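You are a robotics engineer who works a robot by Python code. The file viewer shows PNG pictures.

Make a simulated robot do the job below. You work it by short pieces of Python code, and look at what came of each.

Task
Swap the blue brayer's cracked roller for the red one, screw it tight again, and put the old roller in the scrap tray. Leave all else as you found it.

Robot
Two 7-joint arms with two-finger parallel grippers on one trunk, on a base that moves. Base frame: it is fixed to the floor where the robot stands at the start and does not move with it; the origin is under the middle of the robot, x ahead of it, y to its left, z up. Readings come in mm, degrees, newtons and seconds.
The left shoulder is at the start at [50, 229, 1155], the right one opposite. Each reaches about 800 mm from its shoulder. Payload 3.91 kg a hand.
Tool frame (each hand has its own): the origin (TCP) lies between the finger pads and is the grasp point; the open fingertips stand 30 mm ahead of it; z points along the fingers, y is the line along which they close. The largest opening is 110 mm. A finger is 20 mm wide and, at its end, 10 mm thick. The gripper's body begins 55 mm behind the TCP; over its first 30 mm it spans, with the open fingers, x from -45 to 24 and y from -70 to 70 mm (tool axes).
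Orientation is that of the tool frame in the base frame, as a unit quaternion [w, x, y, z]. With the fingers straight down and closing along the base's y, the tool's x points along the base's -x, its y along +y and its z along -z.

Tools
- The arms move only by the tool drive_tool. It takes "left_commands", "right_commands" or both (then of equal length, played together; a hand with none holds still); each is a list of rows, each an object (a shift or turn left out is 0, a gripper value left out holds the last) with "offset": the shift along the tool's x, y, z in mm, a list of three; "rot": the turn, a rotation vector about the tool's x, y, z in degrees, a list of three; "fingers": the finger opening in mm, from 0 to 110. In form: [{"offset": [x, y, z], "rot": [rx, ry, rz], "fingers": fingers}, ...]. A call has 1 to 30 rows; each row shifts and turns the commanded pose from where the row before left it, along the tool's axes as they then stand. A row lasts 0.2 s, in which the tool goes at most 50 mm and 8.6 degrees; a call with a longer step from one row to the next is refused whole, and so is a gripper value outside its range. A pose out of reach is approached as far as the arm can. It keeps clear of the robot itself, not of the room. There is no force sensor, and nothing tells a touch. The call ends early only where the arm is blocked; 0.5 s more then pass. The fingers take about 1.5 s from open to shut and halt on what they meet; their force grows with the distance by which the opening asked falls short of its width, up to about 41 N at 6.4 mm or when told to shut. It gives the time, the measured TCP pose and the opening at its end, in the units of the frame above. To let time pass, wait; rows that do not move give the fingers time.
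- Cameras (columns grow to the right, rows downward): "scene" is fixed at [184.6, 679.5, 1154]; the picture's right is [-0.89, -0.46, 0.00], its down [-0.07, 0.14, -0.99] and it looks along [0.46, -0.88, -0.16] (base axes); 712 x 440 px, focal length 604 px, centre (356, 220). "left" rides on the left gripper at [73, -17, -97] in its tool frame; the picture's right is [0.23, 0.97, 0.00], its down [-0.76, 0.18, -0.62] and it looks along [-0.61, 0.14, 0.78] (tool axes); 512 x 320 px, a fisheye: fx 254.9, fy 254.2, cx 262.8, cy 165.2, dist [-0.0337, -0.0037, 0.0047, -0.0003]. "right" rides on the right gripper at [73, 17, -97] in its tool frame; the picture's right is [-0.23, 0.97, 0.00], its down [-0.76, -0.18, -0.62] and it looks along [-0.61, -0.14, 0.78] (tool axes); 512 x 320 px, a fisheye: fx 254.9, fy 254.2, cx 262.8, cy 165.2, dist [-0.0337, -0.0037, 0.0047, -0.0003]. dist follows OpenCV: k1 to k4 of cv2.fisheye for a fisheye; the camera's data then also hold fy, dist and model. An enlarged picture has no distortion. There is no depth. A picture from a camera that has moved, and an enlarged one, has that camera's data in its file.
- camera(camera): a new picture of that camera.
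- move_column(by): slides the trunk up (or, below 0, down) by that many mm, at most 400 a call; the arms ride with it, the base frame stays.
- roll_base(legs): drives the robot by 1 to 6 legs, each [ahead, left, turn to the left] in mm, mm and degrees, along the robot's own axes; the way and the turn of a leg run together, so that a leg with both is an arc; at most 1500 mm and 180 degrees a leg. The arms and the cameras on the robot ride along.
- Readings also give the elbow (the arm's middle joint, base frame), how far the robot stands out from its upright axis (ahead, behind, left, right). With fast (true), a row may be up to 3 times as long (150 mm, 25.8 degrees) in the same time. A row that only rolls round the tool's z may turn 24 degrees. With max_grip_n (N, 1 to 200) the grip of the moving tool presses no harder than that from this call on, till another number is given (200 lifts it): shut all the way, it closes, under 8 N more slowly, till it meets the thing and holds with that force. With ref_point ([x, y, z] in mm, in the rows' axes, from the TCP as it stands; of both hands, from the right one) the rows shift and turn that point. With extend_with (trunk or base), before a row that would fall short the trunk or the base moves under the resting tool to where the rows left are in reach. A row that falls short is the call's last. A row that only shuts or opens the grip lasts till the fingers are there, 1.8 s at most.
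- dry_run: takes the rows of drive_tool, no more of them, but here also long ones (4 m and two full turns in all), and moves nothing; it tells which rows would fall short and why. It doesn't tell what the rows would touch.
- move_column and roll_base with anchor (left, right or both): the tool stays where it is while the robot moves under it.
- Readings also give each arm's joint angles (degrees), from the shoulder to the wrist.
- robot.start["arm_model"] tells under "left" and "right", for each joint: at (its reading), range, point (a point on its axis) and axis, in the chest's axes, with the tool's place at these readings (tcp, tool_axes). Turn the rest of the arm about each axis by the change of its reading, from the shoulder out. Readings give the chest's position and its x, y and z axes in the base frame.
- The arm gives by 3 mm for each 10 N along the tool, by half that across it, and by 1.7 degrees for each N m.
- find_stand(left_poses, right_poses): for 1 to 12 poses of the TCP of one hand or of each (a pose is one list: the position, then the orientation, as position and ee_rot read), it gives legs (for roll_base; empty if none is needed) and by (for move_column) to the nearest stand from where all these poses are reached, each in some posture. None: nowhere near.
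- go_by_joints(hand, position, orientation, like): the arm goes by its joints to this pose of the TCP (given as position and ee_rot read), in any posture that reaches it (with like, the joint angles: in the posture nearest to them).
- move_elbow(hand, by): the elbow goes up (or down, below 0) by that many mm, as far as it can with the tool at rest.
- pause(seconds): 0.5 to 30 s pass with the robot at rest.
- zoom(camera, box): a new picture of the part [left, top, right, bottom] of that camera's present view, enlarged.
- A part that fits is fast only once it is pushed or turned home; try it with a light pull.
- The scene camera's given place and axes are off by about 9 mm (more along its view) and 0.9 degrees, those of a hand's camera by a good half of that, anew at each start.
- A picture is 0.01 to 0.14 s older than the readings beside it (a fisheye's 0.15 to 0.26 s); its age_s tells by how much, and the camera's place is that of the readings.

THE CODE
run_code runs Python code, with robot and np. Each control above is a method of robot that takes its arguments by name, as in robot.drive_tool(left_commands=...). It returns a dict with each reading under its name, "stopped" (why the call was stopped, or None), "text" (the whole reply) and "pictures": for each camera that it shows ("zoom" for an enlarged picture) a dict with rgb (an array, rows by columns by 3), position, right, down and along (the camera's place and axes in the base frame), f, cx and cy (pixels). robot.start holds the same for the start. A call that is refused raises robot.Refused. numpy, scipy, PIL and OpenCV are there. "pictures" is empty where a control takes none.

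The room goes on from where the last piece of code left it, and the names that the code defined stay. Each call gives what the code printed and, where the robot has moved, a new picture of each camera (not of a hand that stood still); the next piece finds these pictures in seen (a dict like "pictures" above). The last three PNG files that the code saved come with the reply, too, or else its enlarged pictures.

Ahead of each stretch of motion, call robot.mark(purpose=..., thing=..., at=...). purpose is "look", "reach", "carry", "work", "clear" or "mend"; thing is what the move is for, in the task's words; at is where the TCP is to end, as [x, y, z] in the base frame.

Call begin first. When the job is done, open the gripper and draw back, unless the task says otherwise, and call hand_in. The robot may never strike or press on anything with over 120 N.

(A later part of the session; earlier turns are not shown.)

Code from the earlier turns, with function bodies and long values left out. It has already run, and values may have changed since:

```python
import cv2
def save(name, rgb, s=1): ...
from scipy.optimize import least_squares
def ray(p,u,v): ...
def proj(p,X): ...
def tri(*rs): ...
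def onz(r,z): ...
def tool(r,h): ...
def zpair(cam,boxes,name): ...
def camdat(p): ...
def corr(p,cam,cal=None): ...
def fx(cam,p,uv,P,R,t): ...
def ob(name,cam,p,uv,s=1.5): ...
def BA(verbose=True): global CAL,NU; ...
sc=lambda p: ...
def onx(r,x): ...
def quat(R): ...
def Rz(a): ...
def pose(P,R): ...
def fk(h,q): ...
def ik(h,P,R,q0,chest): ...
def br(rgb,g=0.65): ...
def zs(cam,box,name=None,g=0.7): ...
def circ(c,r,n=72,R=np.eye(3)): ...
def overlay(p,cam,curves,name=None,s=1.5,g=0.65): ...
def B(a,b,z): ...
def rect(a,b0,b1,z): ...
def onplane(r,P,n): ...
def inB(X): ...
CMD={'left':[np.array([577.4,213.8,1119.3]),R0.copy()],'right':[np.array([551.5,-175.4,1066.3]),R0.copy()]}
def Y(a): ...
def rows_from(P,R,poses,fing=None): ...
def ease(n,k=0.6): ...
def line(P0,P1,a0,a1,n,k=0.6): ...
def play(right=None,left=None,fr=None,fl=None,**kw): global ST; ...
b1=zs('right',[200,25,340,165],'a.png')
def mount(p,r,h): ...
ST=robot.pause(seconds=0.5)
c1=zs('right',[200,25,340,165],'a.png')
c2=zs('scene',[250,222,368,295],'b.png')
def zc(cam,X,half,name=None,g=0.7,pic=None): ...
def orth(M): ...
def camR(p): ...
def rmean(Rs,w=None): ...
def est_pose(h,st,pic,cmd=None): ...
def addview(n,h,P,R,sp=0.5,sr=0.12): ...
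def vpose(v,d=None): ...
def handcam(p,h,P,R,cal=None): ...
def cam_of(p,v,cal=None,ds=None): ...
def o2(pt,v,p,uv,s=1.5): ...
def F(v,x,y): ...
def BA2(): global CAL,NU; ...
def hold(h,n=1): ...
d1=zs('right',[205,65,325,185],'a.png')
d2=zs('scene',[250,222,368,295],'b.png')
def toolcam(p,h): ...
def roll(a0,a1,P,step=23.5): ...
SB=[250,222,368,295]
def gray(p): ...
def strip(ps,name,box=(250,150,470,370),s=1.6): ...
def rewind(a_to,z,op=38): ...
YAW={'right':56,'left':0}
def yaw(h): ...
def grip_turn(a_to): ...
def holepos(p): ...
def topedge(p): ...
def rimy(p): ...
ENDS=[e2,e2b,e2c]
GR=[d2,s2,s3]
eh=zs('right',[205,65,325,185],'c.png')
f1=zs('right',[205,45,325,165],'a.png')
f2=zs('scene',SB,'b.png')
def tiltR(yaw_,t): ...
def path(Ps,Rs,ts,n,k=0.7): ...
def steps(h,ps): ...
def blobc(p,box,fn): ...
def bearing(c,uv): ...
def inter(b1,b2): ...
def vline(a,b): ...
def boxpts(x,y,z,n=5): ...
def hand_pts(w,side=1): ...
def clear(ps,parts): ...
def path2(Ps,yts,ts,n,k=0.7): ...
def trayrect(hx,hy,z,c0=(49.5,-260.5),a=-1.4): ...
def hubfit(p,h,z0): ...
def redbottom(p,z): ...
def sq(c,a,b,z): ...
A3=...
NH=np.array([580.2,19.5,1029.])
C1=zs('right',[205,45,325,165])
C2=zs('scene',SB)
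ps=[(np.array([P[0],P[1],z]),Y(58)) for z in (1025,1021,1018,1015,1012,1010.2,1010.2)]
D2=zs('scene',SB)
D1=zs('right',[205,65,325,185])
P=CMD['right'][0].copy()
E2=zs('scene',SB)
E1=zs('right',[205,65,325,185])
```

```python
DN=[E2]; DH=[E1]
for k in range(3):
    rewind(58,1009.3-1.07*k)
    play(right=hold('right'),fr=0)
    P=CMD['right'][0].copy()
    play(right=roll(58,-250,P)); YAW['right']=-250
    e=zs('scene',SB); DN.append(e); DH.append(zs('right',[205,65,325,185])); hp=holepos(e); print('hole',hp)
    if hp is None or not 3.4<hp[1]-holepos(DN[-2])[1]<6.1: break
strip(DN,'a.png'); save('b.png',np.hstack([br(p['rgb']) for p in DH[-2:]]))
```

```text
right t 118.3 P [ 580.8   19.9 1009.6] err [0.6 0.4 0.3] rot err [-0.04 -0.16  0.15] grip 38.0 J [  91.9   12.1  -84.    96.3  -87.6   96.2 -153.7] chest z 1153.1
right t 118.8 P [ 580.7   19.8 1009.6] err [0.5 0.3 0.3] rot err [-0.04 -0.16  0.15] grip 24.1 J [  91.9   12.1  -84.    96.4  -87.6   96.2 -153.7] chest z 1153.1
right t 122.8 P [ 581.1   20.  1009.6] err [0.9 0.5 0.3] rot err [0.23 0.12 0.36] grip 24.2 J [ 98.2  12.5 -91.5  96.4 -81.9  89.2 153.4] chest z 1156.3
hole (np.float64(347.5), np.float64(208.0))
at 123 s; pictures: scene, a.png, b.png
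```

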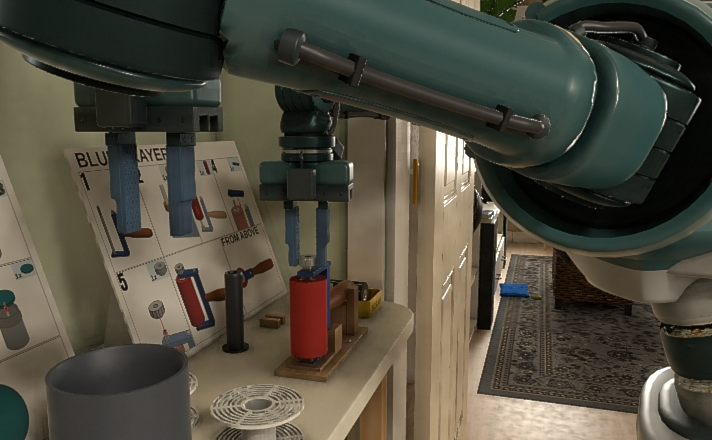

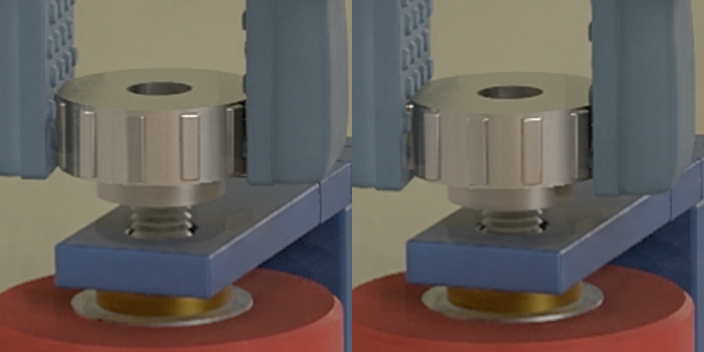

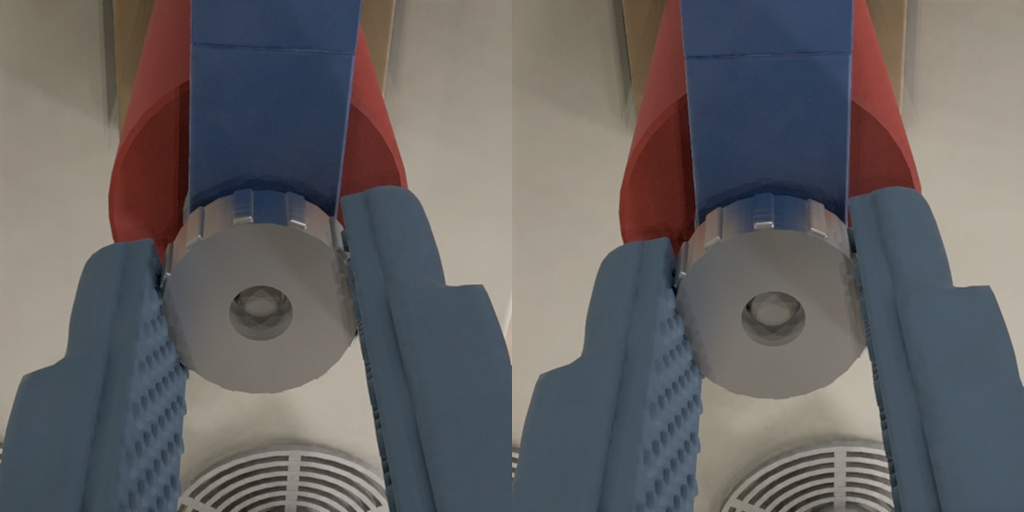

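```python
def army(p):
    g=cv2.GaussianBlur(p['rgb'].astype(np.float32),(0,0),0.6)[322:345,291:303].mean(1); d=np.gradient(g[:,0]-g[:,2])
    i=int(np.argmax(d)); w=np.clip(d[i-2:i+3],0,None); return 322+float((w*np.arange(i-2,i+3)).sum()/w.sum())
print([round(army(p),1) for p in [A3]+DN])
def helix(a0,a1,P,dz,pre=0.5,step=23.5):
    n=int(np.ceil(abs(a1-a0)/step))+1; w=np.ones(n); w[0]=w[-1]=0.5; s=np.cumsum(w)/w.sum()
    return [(np.array(P,float)+[0,0,-pre-dz*t],Y(a0+(a1-a0)*t)) for t in s]
CMD_XY=np.array([580.0,19.4])
for k in range(2):
    a=yaw('right'); P=CMD['right'][0].copy(); P2=np.array([*CMD_XY,1008.8-1.07*k])
    play(right=[(P,Y(a))]+line(P,P2,a,a+6,1)+roll(a+6,58,P2),fr=38)
    play(right=hold('right'),fr=0)
    play(right=helix(58,-250,P2,1.07),fast=True); YAW['right']=-250
    e=zs('scene',SB); DN.append(e); DH.append(zs('right',[205,65,325,185])); hp=holepos(e); print('hole',hp,'arm',army(e))
    d=(hp[1]-army(e))-(holepos(DN[-2])[1]-army(DN[-2])); print('down px',d)
    if not 3.4<d<6.1: break
strip(DN[-3:]+[d2],'a.png'); save('b.png',np.hstack([br(p['rgb']) for p in DH[-2:]]))
```

```text
[330.9, 329.8, 327.3]
right t 127.3 P [ 579.7   18.2 1009. ] err [-0.3 -1.2  0.2] rot err [ 0.17 -0.3   0.15] grip 38.0 J [  91.2   12.4  -83.8   96.6  -88.2   96.2 -153.8] chest z 1156.4
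right t 128.1 P [ 579.4   19.2 1007.5] err [-0.6 -0.2 -1.3] rot err [ 0.21 -0.14  0.15] grip 24.9 J [  91.2   12.3  -83.8   96.6  -88.2   96.1 -153.7] chest z 1156.4
right t 131.5 P [ 579.7   19.4 1005.8] err [-0.3   0.   -1.43] rot err [ 0.09 -0.07 -0.21] grip 24.7 J [ 97.   12.5 -90.6  96.6 -83.1  90.  154.1] chest z 1156.7
hole (np.float64(351.0), np.float64(216.5)) arm 331.0010586067588
down px 4.757173635048559
right t 135.4 P [ 579.8   19.1 1006. ] err [-0.2  -0.3  -1.73] rot err [-0.1  -0.06  0.31] grip 37.8 J [  91.    12.2  -83.9   96.5  -88.3   96.3 -153.9] chest z 1156.7
right t 136.2 P [ 579.6   19.3 1005.9] err [-0.4  -0.1  -1.83] rot err [ 0.   0.  -0.1] grip 25.2 J [  91.    12.2  -83.9   96.5  -88.3   96.2 -153.5] chest z 1156.7
right t 139.6 P [ 580.8   18.9 1006.5] err [ 0.8  -0.5   0.34] rot err [-0.16 -0.03  0.11] grip 25.2 J [ 97.1  12.4 -90.4  96.4 -83.1  90.4 153.9] chest z 1153.5
hole (np.float64(350.5), np.float64(221.0)) arm 330.8839464478281
down px 4.617112158930695
at 140 s; pictures: scene, a.png, b.png
```

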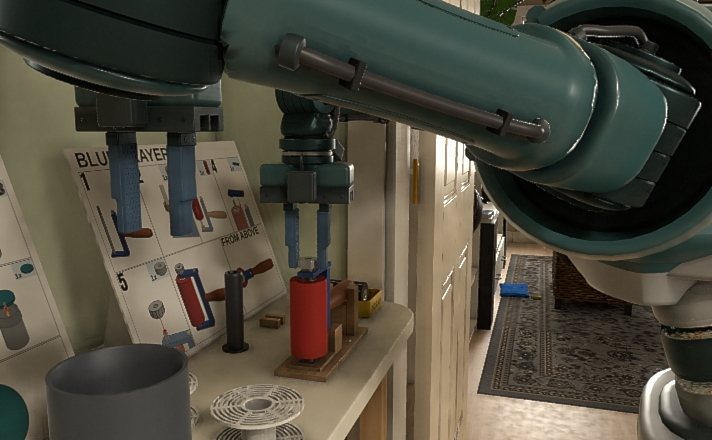

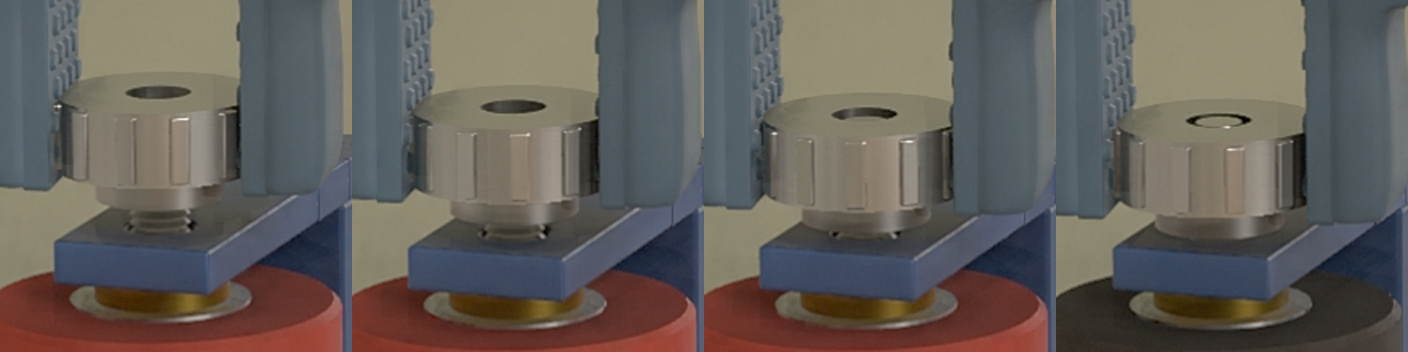

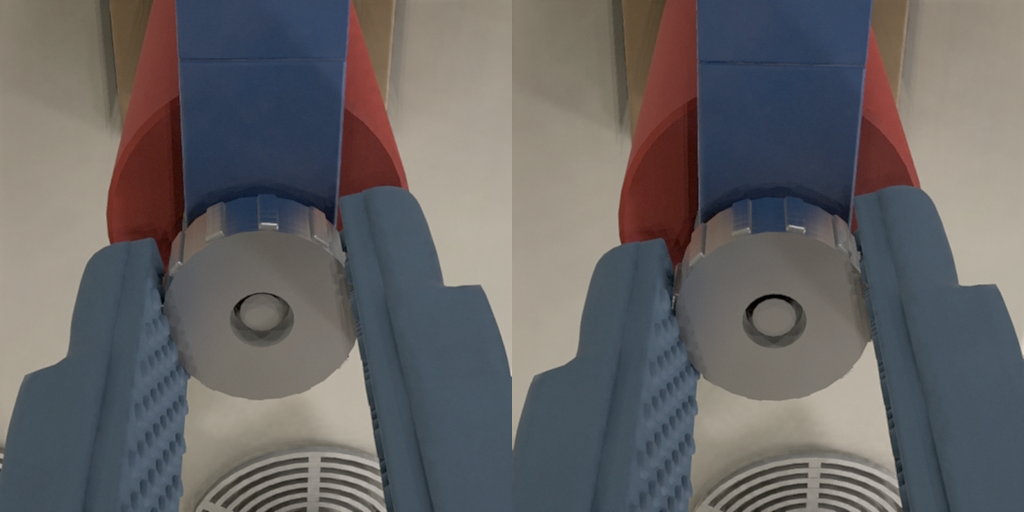

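```python
a=yaw('right'); P=CMD['right'][0].copy(); P2=np.array([*CMD_XY,1006.6])
play(right=[(P,Y(a))]+line(P,P2,a,a+6,1)+roll(a+6,58,P2),fr=38)
play(right=hold('right'),fr=0)
HB=[222,92,308,178]
G0=zs('right',HB)
angs=np.cumsum([12,23,23,23,23,23,23,23,22,18,13,9])
ps=[(P2+[0,0,-0.4-t*1.25/360],Y(58-t)) for t in angs]; ps+=[ps[-1]]; print(angs[-1])
play(right=ps,fast=True); YAW['right']=58-angs[-1]
G1=zs('right',HB); G2=zs('scene',SB); print(holepos(G2),army(G2))
save('a.png',np.hstack([br(G0['rgb']),br(G1['rgb'])])); strip([G2,d2],'b.png',s=2.2)
```

```text
right t 143.4 P [ 579.4   19.6 1004.7] err [-0.6  0.2 -1.9] rot err [0.2  0.11 0.31] grip 38.4 J [  90.9   12.3  -83.6   96.5  -88.2   96.3 -154. ] chest z 1153.5
right t 144.4 P [ 579.3   19.7 1004.7] err [-0.7  0.3 -1.9] rot err [-0.3  -0.17  0.31] grip 25.7 J [  91.1   12.   -83.8   96.4  -88.4   96.5 -153.7] chest z 1153.5
235
right t 147.3 P [ 579.9   20.9 1005.3] err [-0.1   1.5  -0.08] rot err [ 0.12 -0.11 -0.02] grip 24.2 J [ 94.7  12.7 -87.9  96.8 -85.1  92.4  81.3] chest z 1152.6
None 329.6751332872192
at 147 s; pictures: scene, right, a.png, b.png
```

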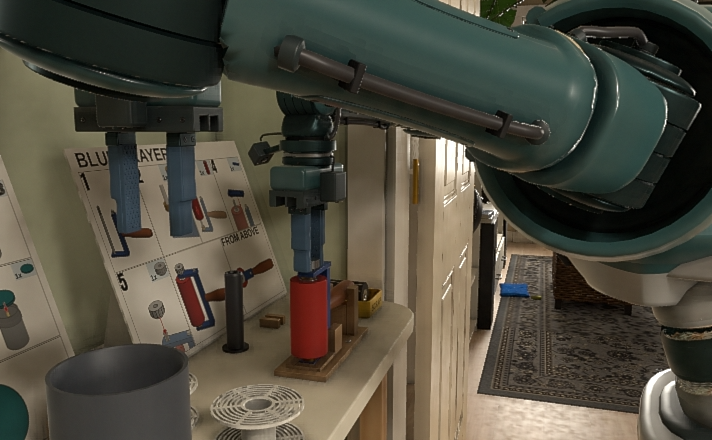

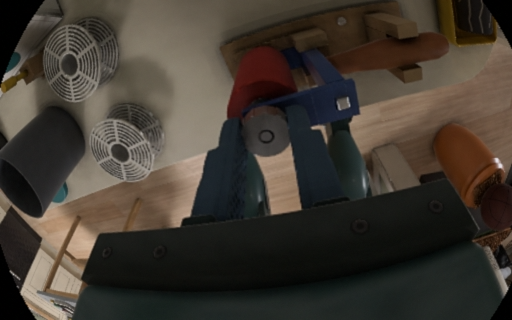

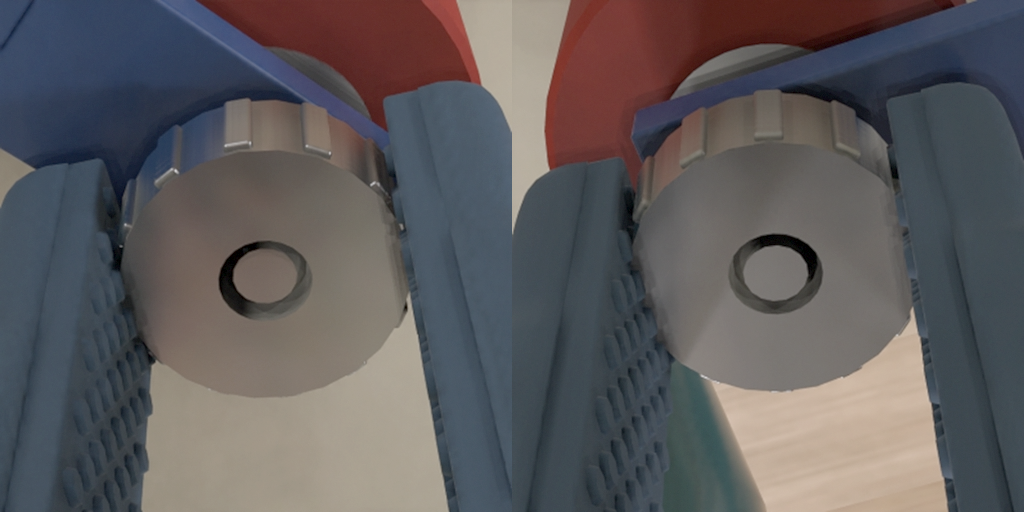

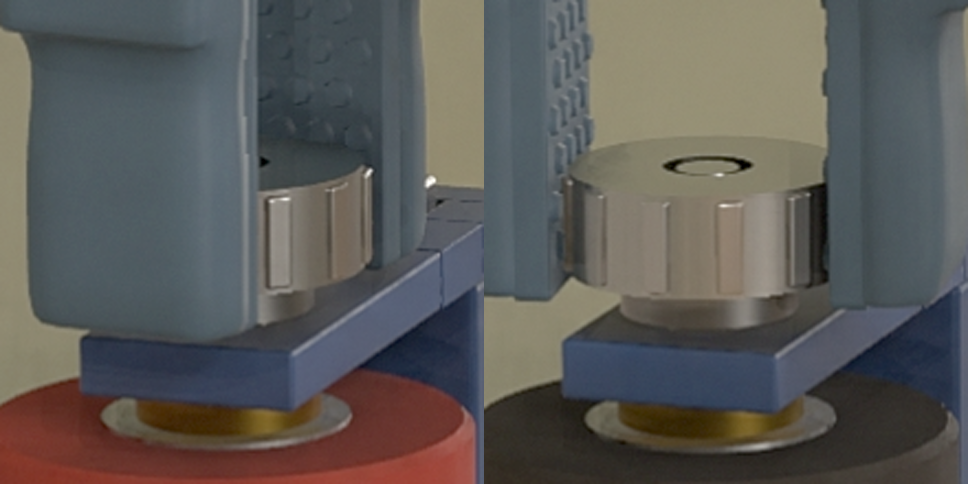

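```python
P=CMD['right'][0].copy(); a=yaw('right')
ps=[(P+[0,0,-0.3],Y(a-t)) for t in (5,11,17,23,29,34,34)]
play(right=ps); YAW['right']=a-34
H1=zs('right',HB); H2=zs('scene',SB); print(army(H2))
save('a.png',np.hstack([br(G1['rgb']),br(H1['rgb'])])); strip([G2,H2,d2],'b.png',s=2.2)
```

```text
right t 148.9 P [ 579.    20.5 1004. ] err [-1.    1.1  -1.08] rot err [0.03 0.11 0.15] grip 25.5 J [ 95.3  12.4 -88.7  96.4 -84.5  91.8 115. ] chest z 1152.6
329.18634222448753
at 149 s; pictures: scene, right, a.png, b.png
```

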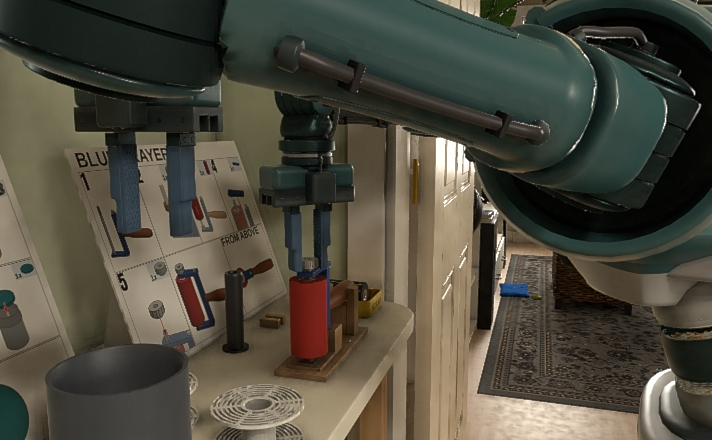

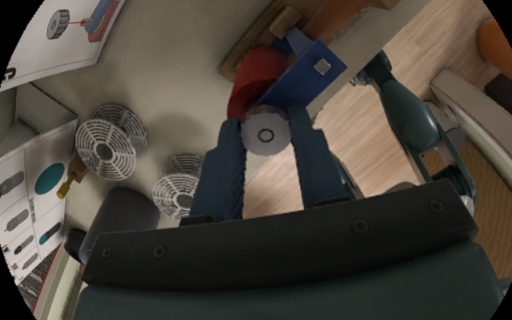

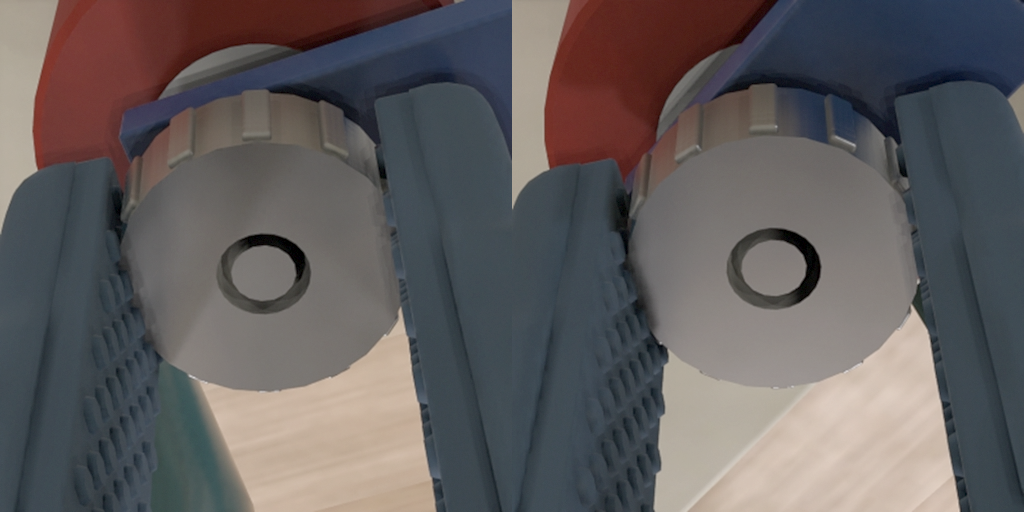

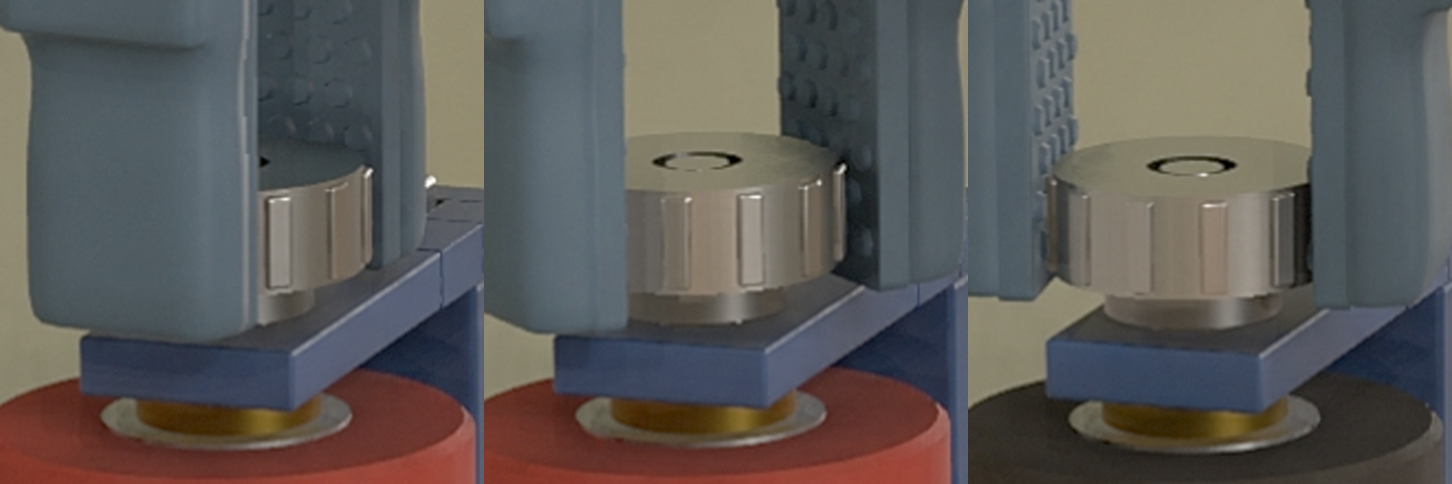

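```python
P=CMD['right'][0].copy(); a=yaw('right')
ps=[(P,Y(a-t)) for t in (4,9,13,15,15,15)]
play(right=ps); YAW['right']=a-15
I1=zs('right',HB); I2=zs('scene',SB); print(army(I2))
save('a.png',np.hstack([br(H1['rgb']),br(I1['rgb'])])); strip([H2,I2,d2],'b.png',s=2.2)
```

```text
right t 150.2 P [ 579.2   20.4 1003.8] err [-0.8   1.   -1.28] rot err [0.04 0.11 0.57] grip 24.1 J [ 95.7  12.4 -89.1  96.4 -84.2  91.5 129.5] chest z 1152.6
330.6594980741035
at 150 s; pictures: scene, right, a.png, b.png
```

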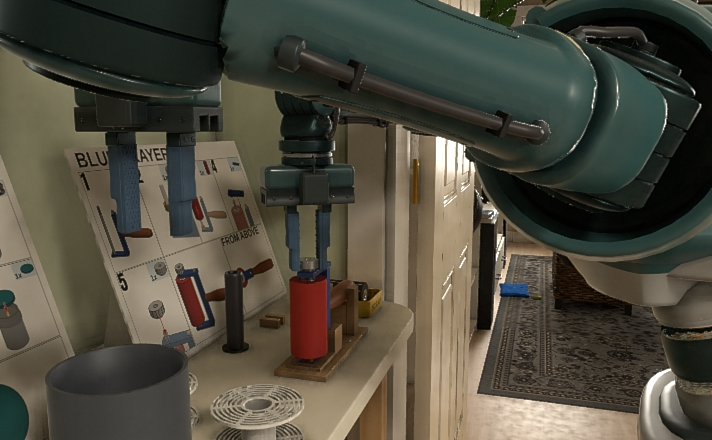

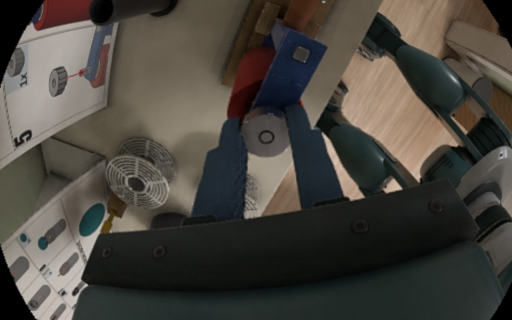

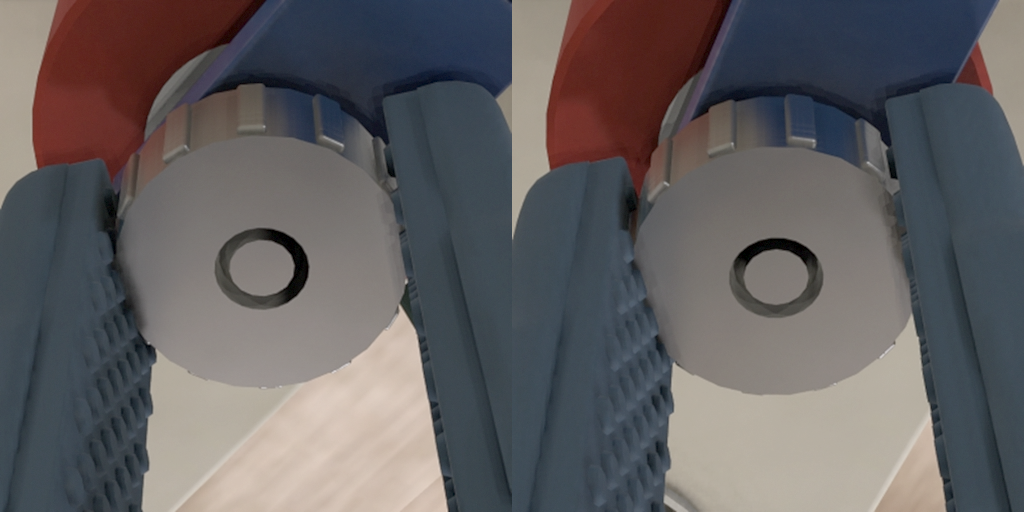

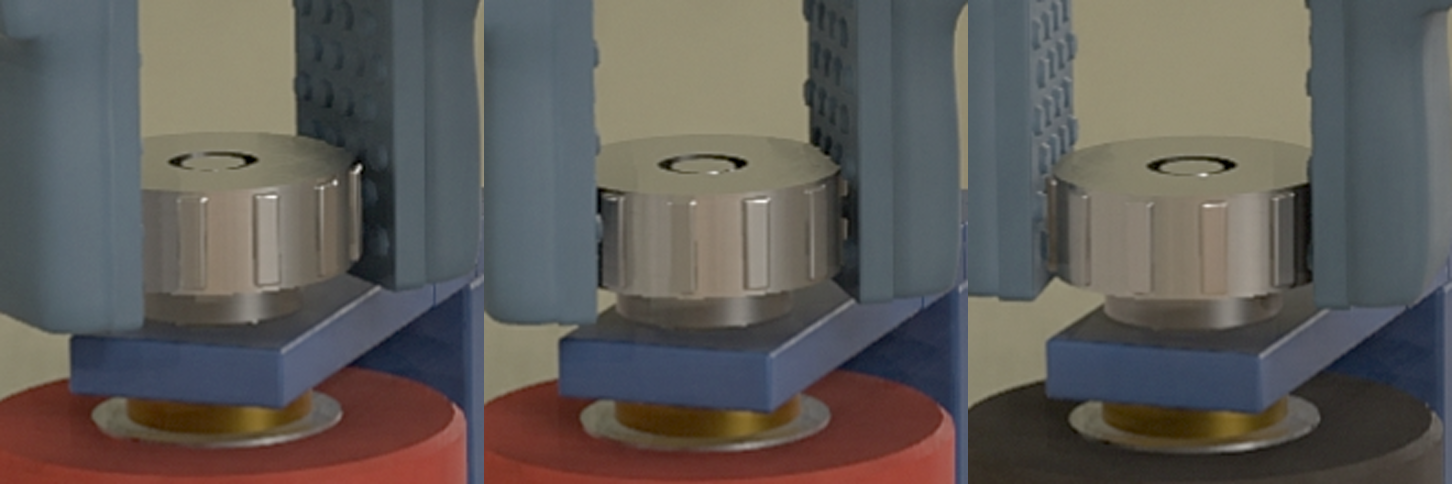

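```python
def shift(a,b,box):
    x0,y0,x1,y1=box; A=cv2.GaussianBlur(gray(a),(0,0),0.8); Bq=cv2.GaussianBlur(gray(b),(0,0),0.8)
    T=A[y0:y1,x0:x1]; best=None
    def f(s):
        M=np.float32([[1,0,x0+s[0]],[0,1,y0+s[1]]]); from scipy.ndimage import map_coordinates
        yy,xx=np.mgrid[y0:y1,x0:x1]; W=map_coordinates(Bq,[yy+s[1],xx+s[0]],order=3)
        return ((W-W.mean())/W.std()-(T-T.mean())/T.std()).ravel()
    return min((least_squares(f,[sx,0.]) for sx in(-2,0,2)),key=lambda r:r.cost).x
for nme,p in (('I2',I2),('H2',H2),('c2',c2)):
    print(nme,'nut top edge',shift(d2,p,(325,207,380,218)),'ring',shift(d2,p,(328,218,376,233)),'arm front',shift(d2,p,(292,303,392,328)),'nut bottom',shift(d2,p,(335,280,365,302)))
save('a.png',np.hstack([cv2.resize(br(p['rgb'][205:310,300:404]),None,fx=6,fy=6,interpolation=cv2.INTER_CUBIC) for p in (d2,I2)]))
```

```text
I2 nut top edge [-1.81 -0.67] ring [-2.16 -0.74] arm front [-2.29 -0.31] nut bottom [-2.04 -0.68]
H2 nut top edge [-10.56  -1.58] ring [-4.82 -2.08] arm front [-4.02 -2.48] nut bottom [-4.73 -2.23]
c2 nut top edge [-0.16 -0.06] ring [-0.08 -0.03] arm front [ 0.14 -0.35] nut bottom [-0.17  0.01]
at 150 s; pictures: a.png
```

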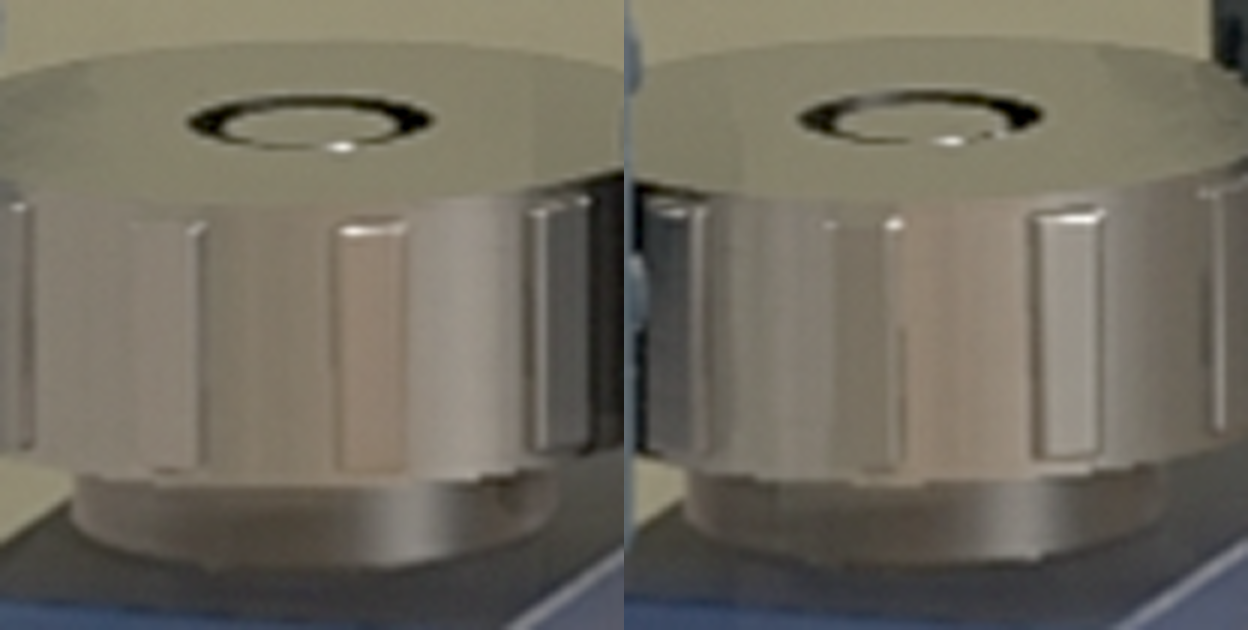

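```python
robot.mark(purpose='clear',thing='blue brayer, screwed tight',at=[530,-130,1075])
a=yaw('right'); P=CMD['right'][0].copy()
play(right=hold('right'),fr=46)
ps=path([P,P+[0,0,30],P+[-12,-35,58],[530,-130,1075]],[Y(a)]*4,[0,0.25,0.55,1],9,0.7); ps+=[ps[-1]]
play(right=ps,fr=[None,None,None,80])
J2=zs('scene',SB); J3=zs('scene',[200,240,410,400],'b.png'); J4=robot.camera(camera='right')['pictures']['right']
print('ring',shift(c2,J2,(328,218,376,233)),'top edge',shift(c2,J2,(325,207,380,218)),'arm front',shift(c2,J2,(292,303,392,328)),'peg',shift(c2,J2,(420,226,492,270)))
save('a.png',np.hstack([br(c2['rgb'][150:440,220:520]),br(J2['rgb'][150:440,220:520])]),2.2)
save('c.png',br(J4['rgb']),2.2)
```

```text
right t 151.0 P [ 579.2   20.4 1003.8] err [-0.8   1.   -1.28] rot err [0.15 0.06 0.1 ] grip 45.6 J [ 95.7  12.4 -89.1  96.3 -84.2  91.5 130. ] chest z 1152.6
right t 153.3 P [ 530.  -129.2 1073.6] err [ 0.   0.8 -1.4] rot err [ 0.11 -0.04  0.1 ] grip 79.9 J [101.7  41.1 -81.4 120.1 -74.   99.4 126.9] chest z 1155.6
ring [-1.2  -0.49] top edge [ 0.69 -0.47] arm front [-0.97 -0.04] peg [ 0.78 -0.21]
at 153 s; pictures: scene, right, b.png, a.png, c.png
```

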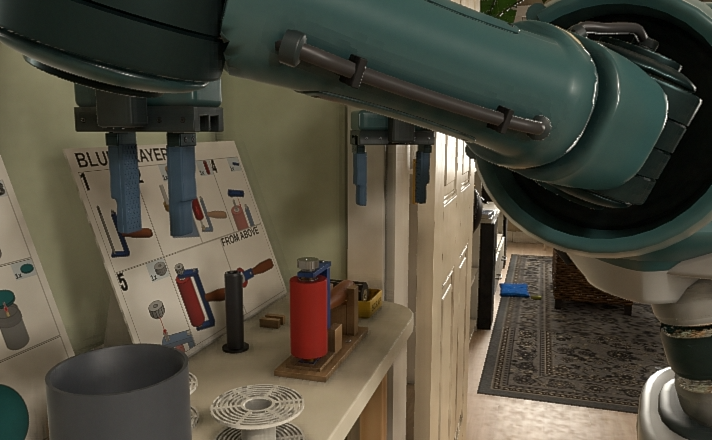

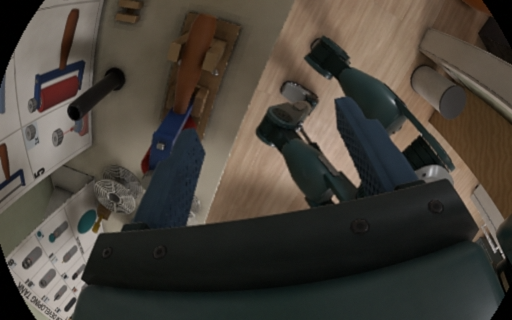

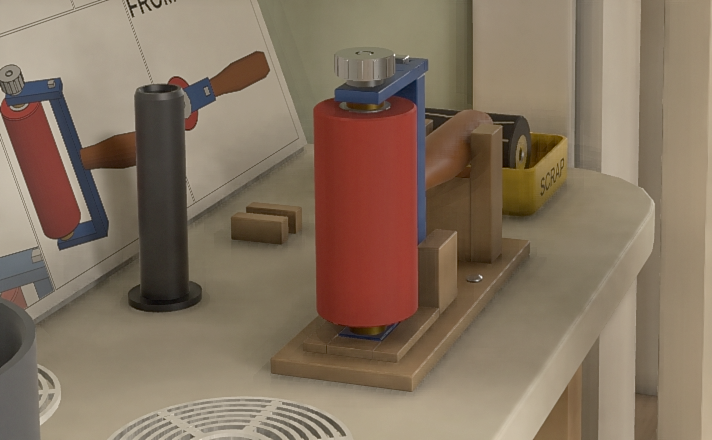

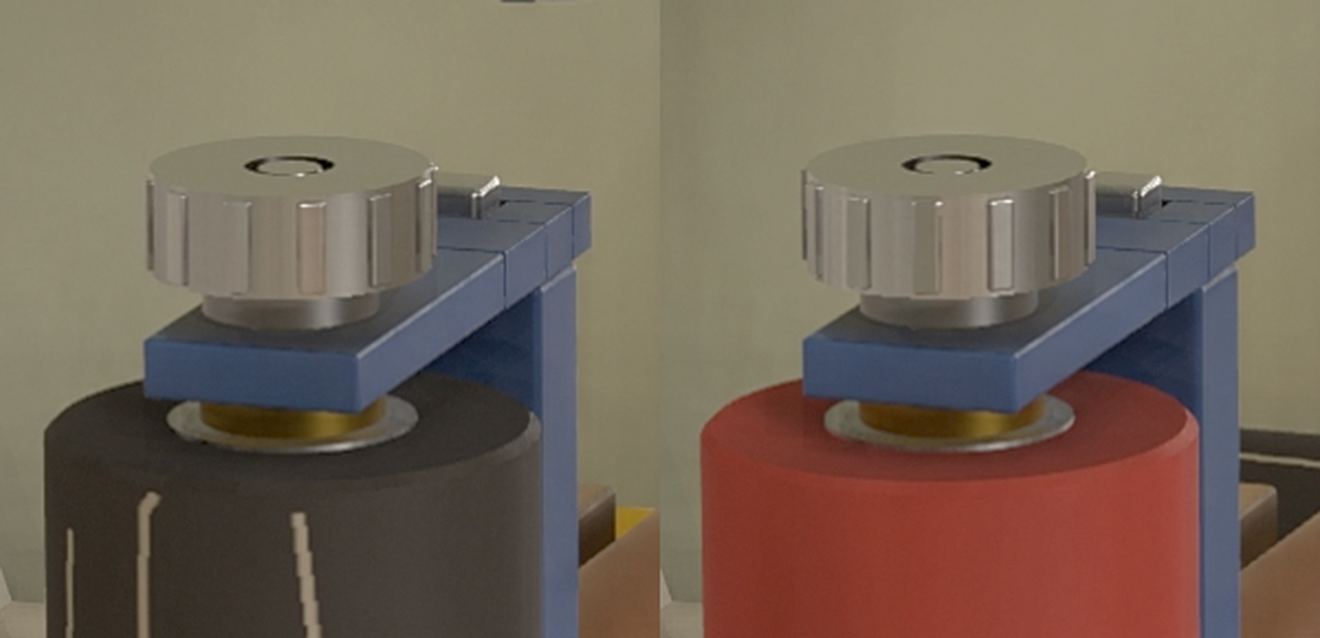

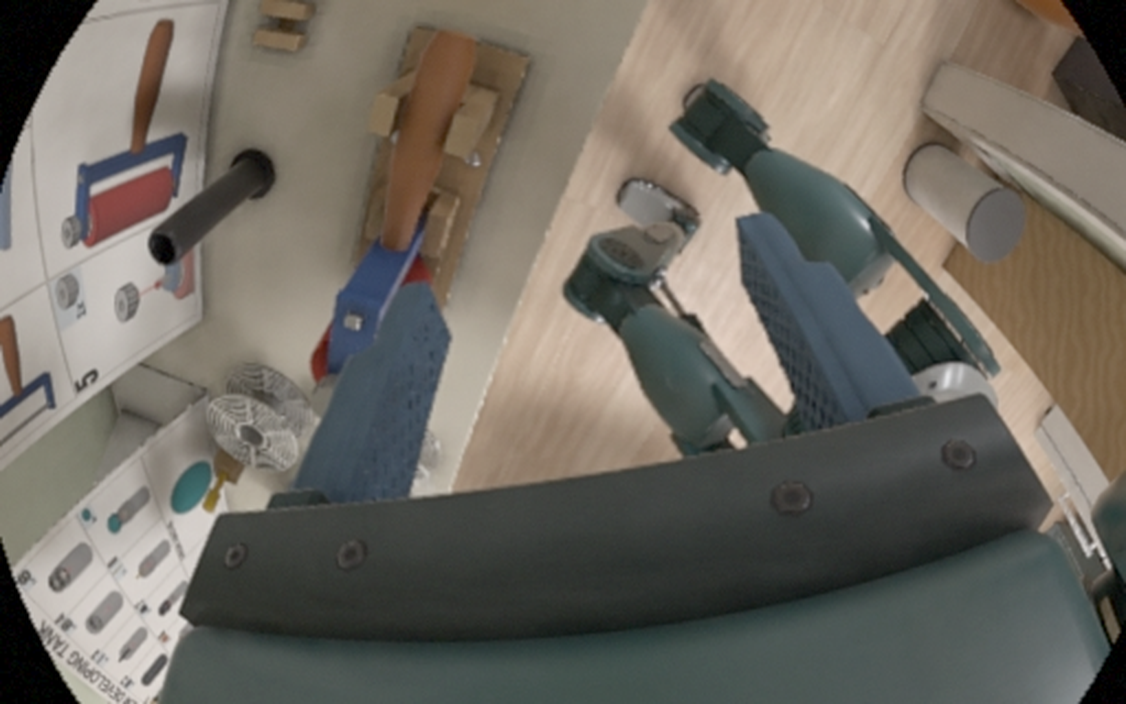

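```python
from scipy.ndimage import map_coordinates
def ringfit(p,z0,c0):
    tc=toolcam(p,'right'); g=cv2.GaussianBlur(gray(p),(0,0),0.6); out=[]
    c=onz(ray(tc,*c0),z0)[:2]
    for r0,sg in((3.0,-1),(4.2,1)):
        cc=c.copy()
        for it in range(3):
            Q=[];W=[]
            for t in np.linspace(0,2*np.pi,90,endpoint=False):
                rs=np.linspace(r0-0.6,r0+0.6,49); X=np.stack([cc[0]+rs*np.cos(t),cc[1]+rs*np.sin(t),rs*0+z0],1); uv=proj(tc,X)-0.5
                d=sg*np.gradient(map_coordinates(g,[uv[:,1],uv[:,0]],order=3)); i=np.argmax(d)
                if 6<i<42 and d[i]>0.35:
                    w=np.clip(d[i-6:i+7]-0.5*d[i],0,None); Q.append((X[i-6:i+7,:2]*w[:,None]).sum(0)/w.sum()); W.append(min(d[i],1.5))
            Q=np.array(Q);W=np.array(W)
            s=least_squares(lambda x:(np.linalg.norm(Q-x[:2],axis=1)-x[2])*W,[*cc,r0],loss='soft_l1',f_scale=0.03); cc=s.x[:2]
        out.append((s.x,len(Q)))
    e=out[0][0][:2]-out[1][0][:2]; u=(tc['position'][:2]-c); k=np.linalg.norm(u)/(z0-tc['position'][2]); u/=np.linalg.norm(u)
    return 'stud below nut top %.3f mm, side %.3f, radii %.2f %.2f, n %d %d'%(e@u/k,np.cross(u,e),out[0][0][2],out[1][0][2],out[0][1],out[1][1])
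for n,p,z,c0 in [('start c1',c1,48.4,(246.5,344.5)),('start b1',b1,48.4,(243.5,358)),('start d1',d1,19,(261,317)),('now G1',G1,19,(263,273)),('now H1',H1,19,(261,268)),('now I1',I1,19,(264,277))]:
    print(n,ringfit(p,z,c0))
K1=zs('scene',[270,240,410,340],'a.png')
save('b.png',np.hstack([cv2.resize(br(p['rgb'][212:240,326:378]),None,fx=12,fy=12,interpolation=cv2.INTER_CUBIC) for p in (c2,J2)]))
```

```text
start c1 stud below nut top 0.276 mm, side -0.025, radii 3.01 4.35, n 90 90
start b1 stud below nut top 0.271 mm, side -0.014, radii 3.02 4.36, n 90 90
start d1 stud below nut top 0.242 mm, side -0.014, radii 3.00 4.38, n 90 87
now G1 stud below nut top 0.208 mm, side 0.001, radii 3.02 4.42, n 90 90
now H1 stud below nut top 0.198 mm, side 0.014, radii 3.04 4.44, n 90 90
now I1 stud below nut top 0.230 mm, side -0.006, radii 3.02 4.42, n 90 90
at 153 s; pictures: a.png, b.png
```

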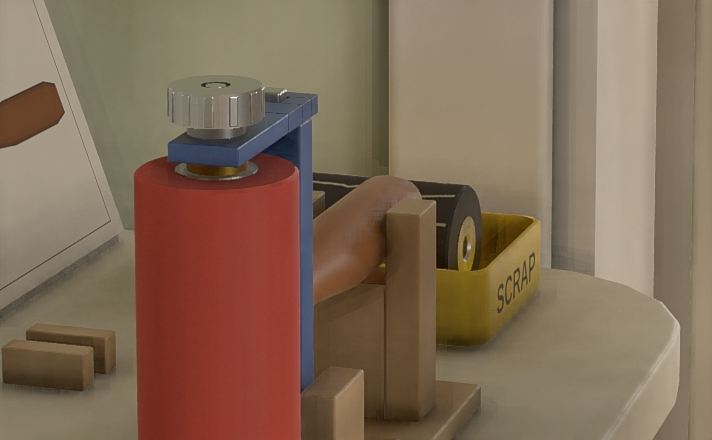

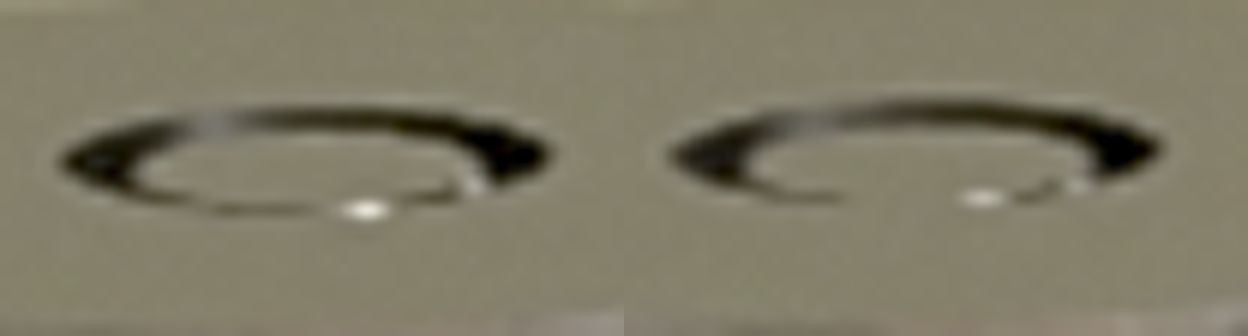

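Request:
hand_in()

```text
Handed in.
```

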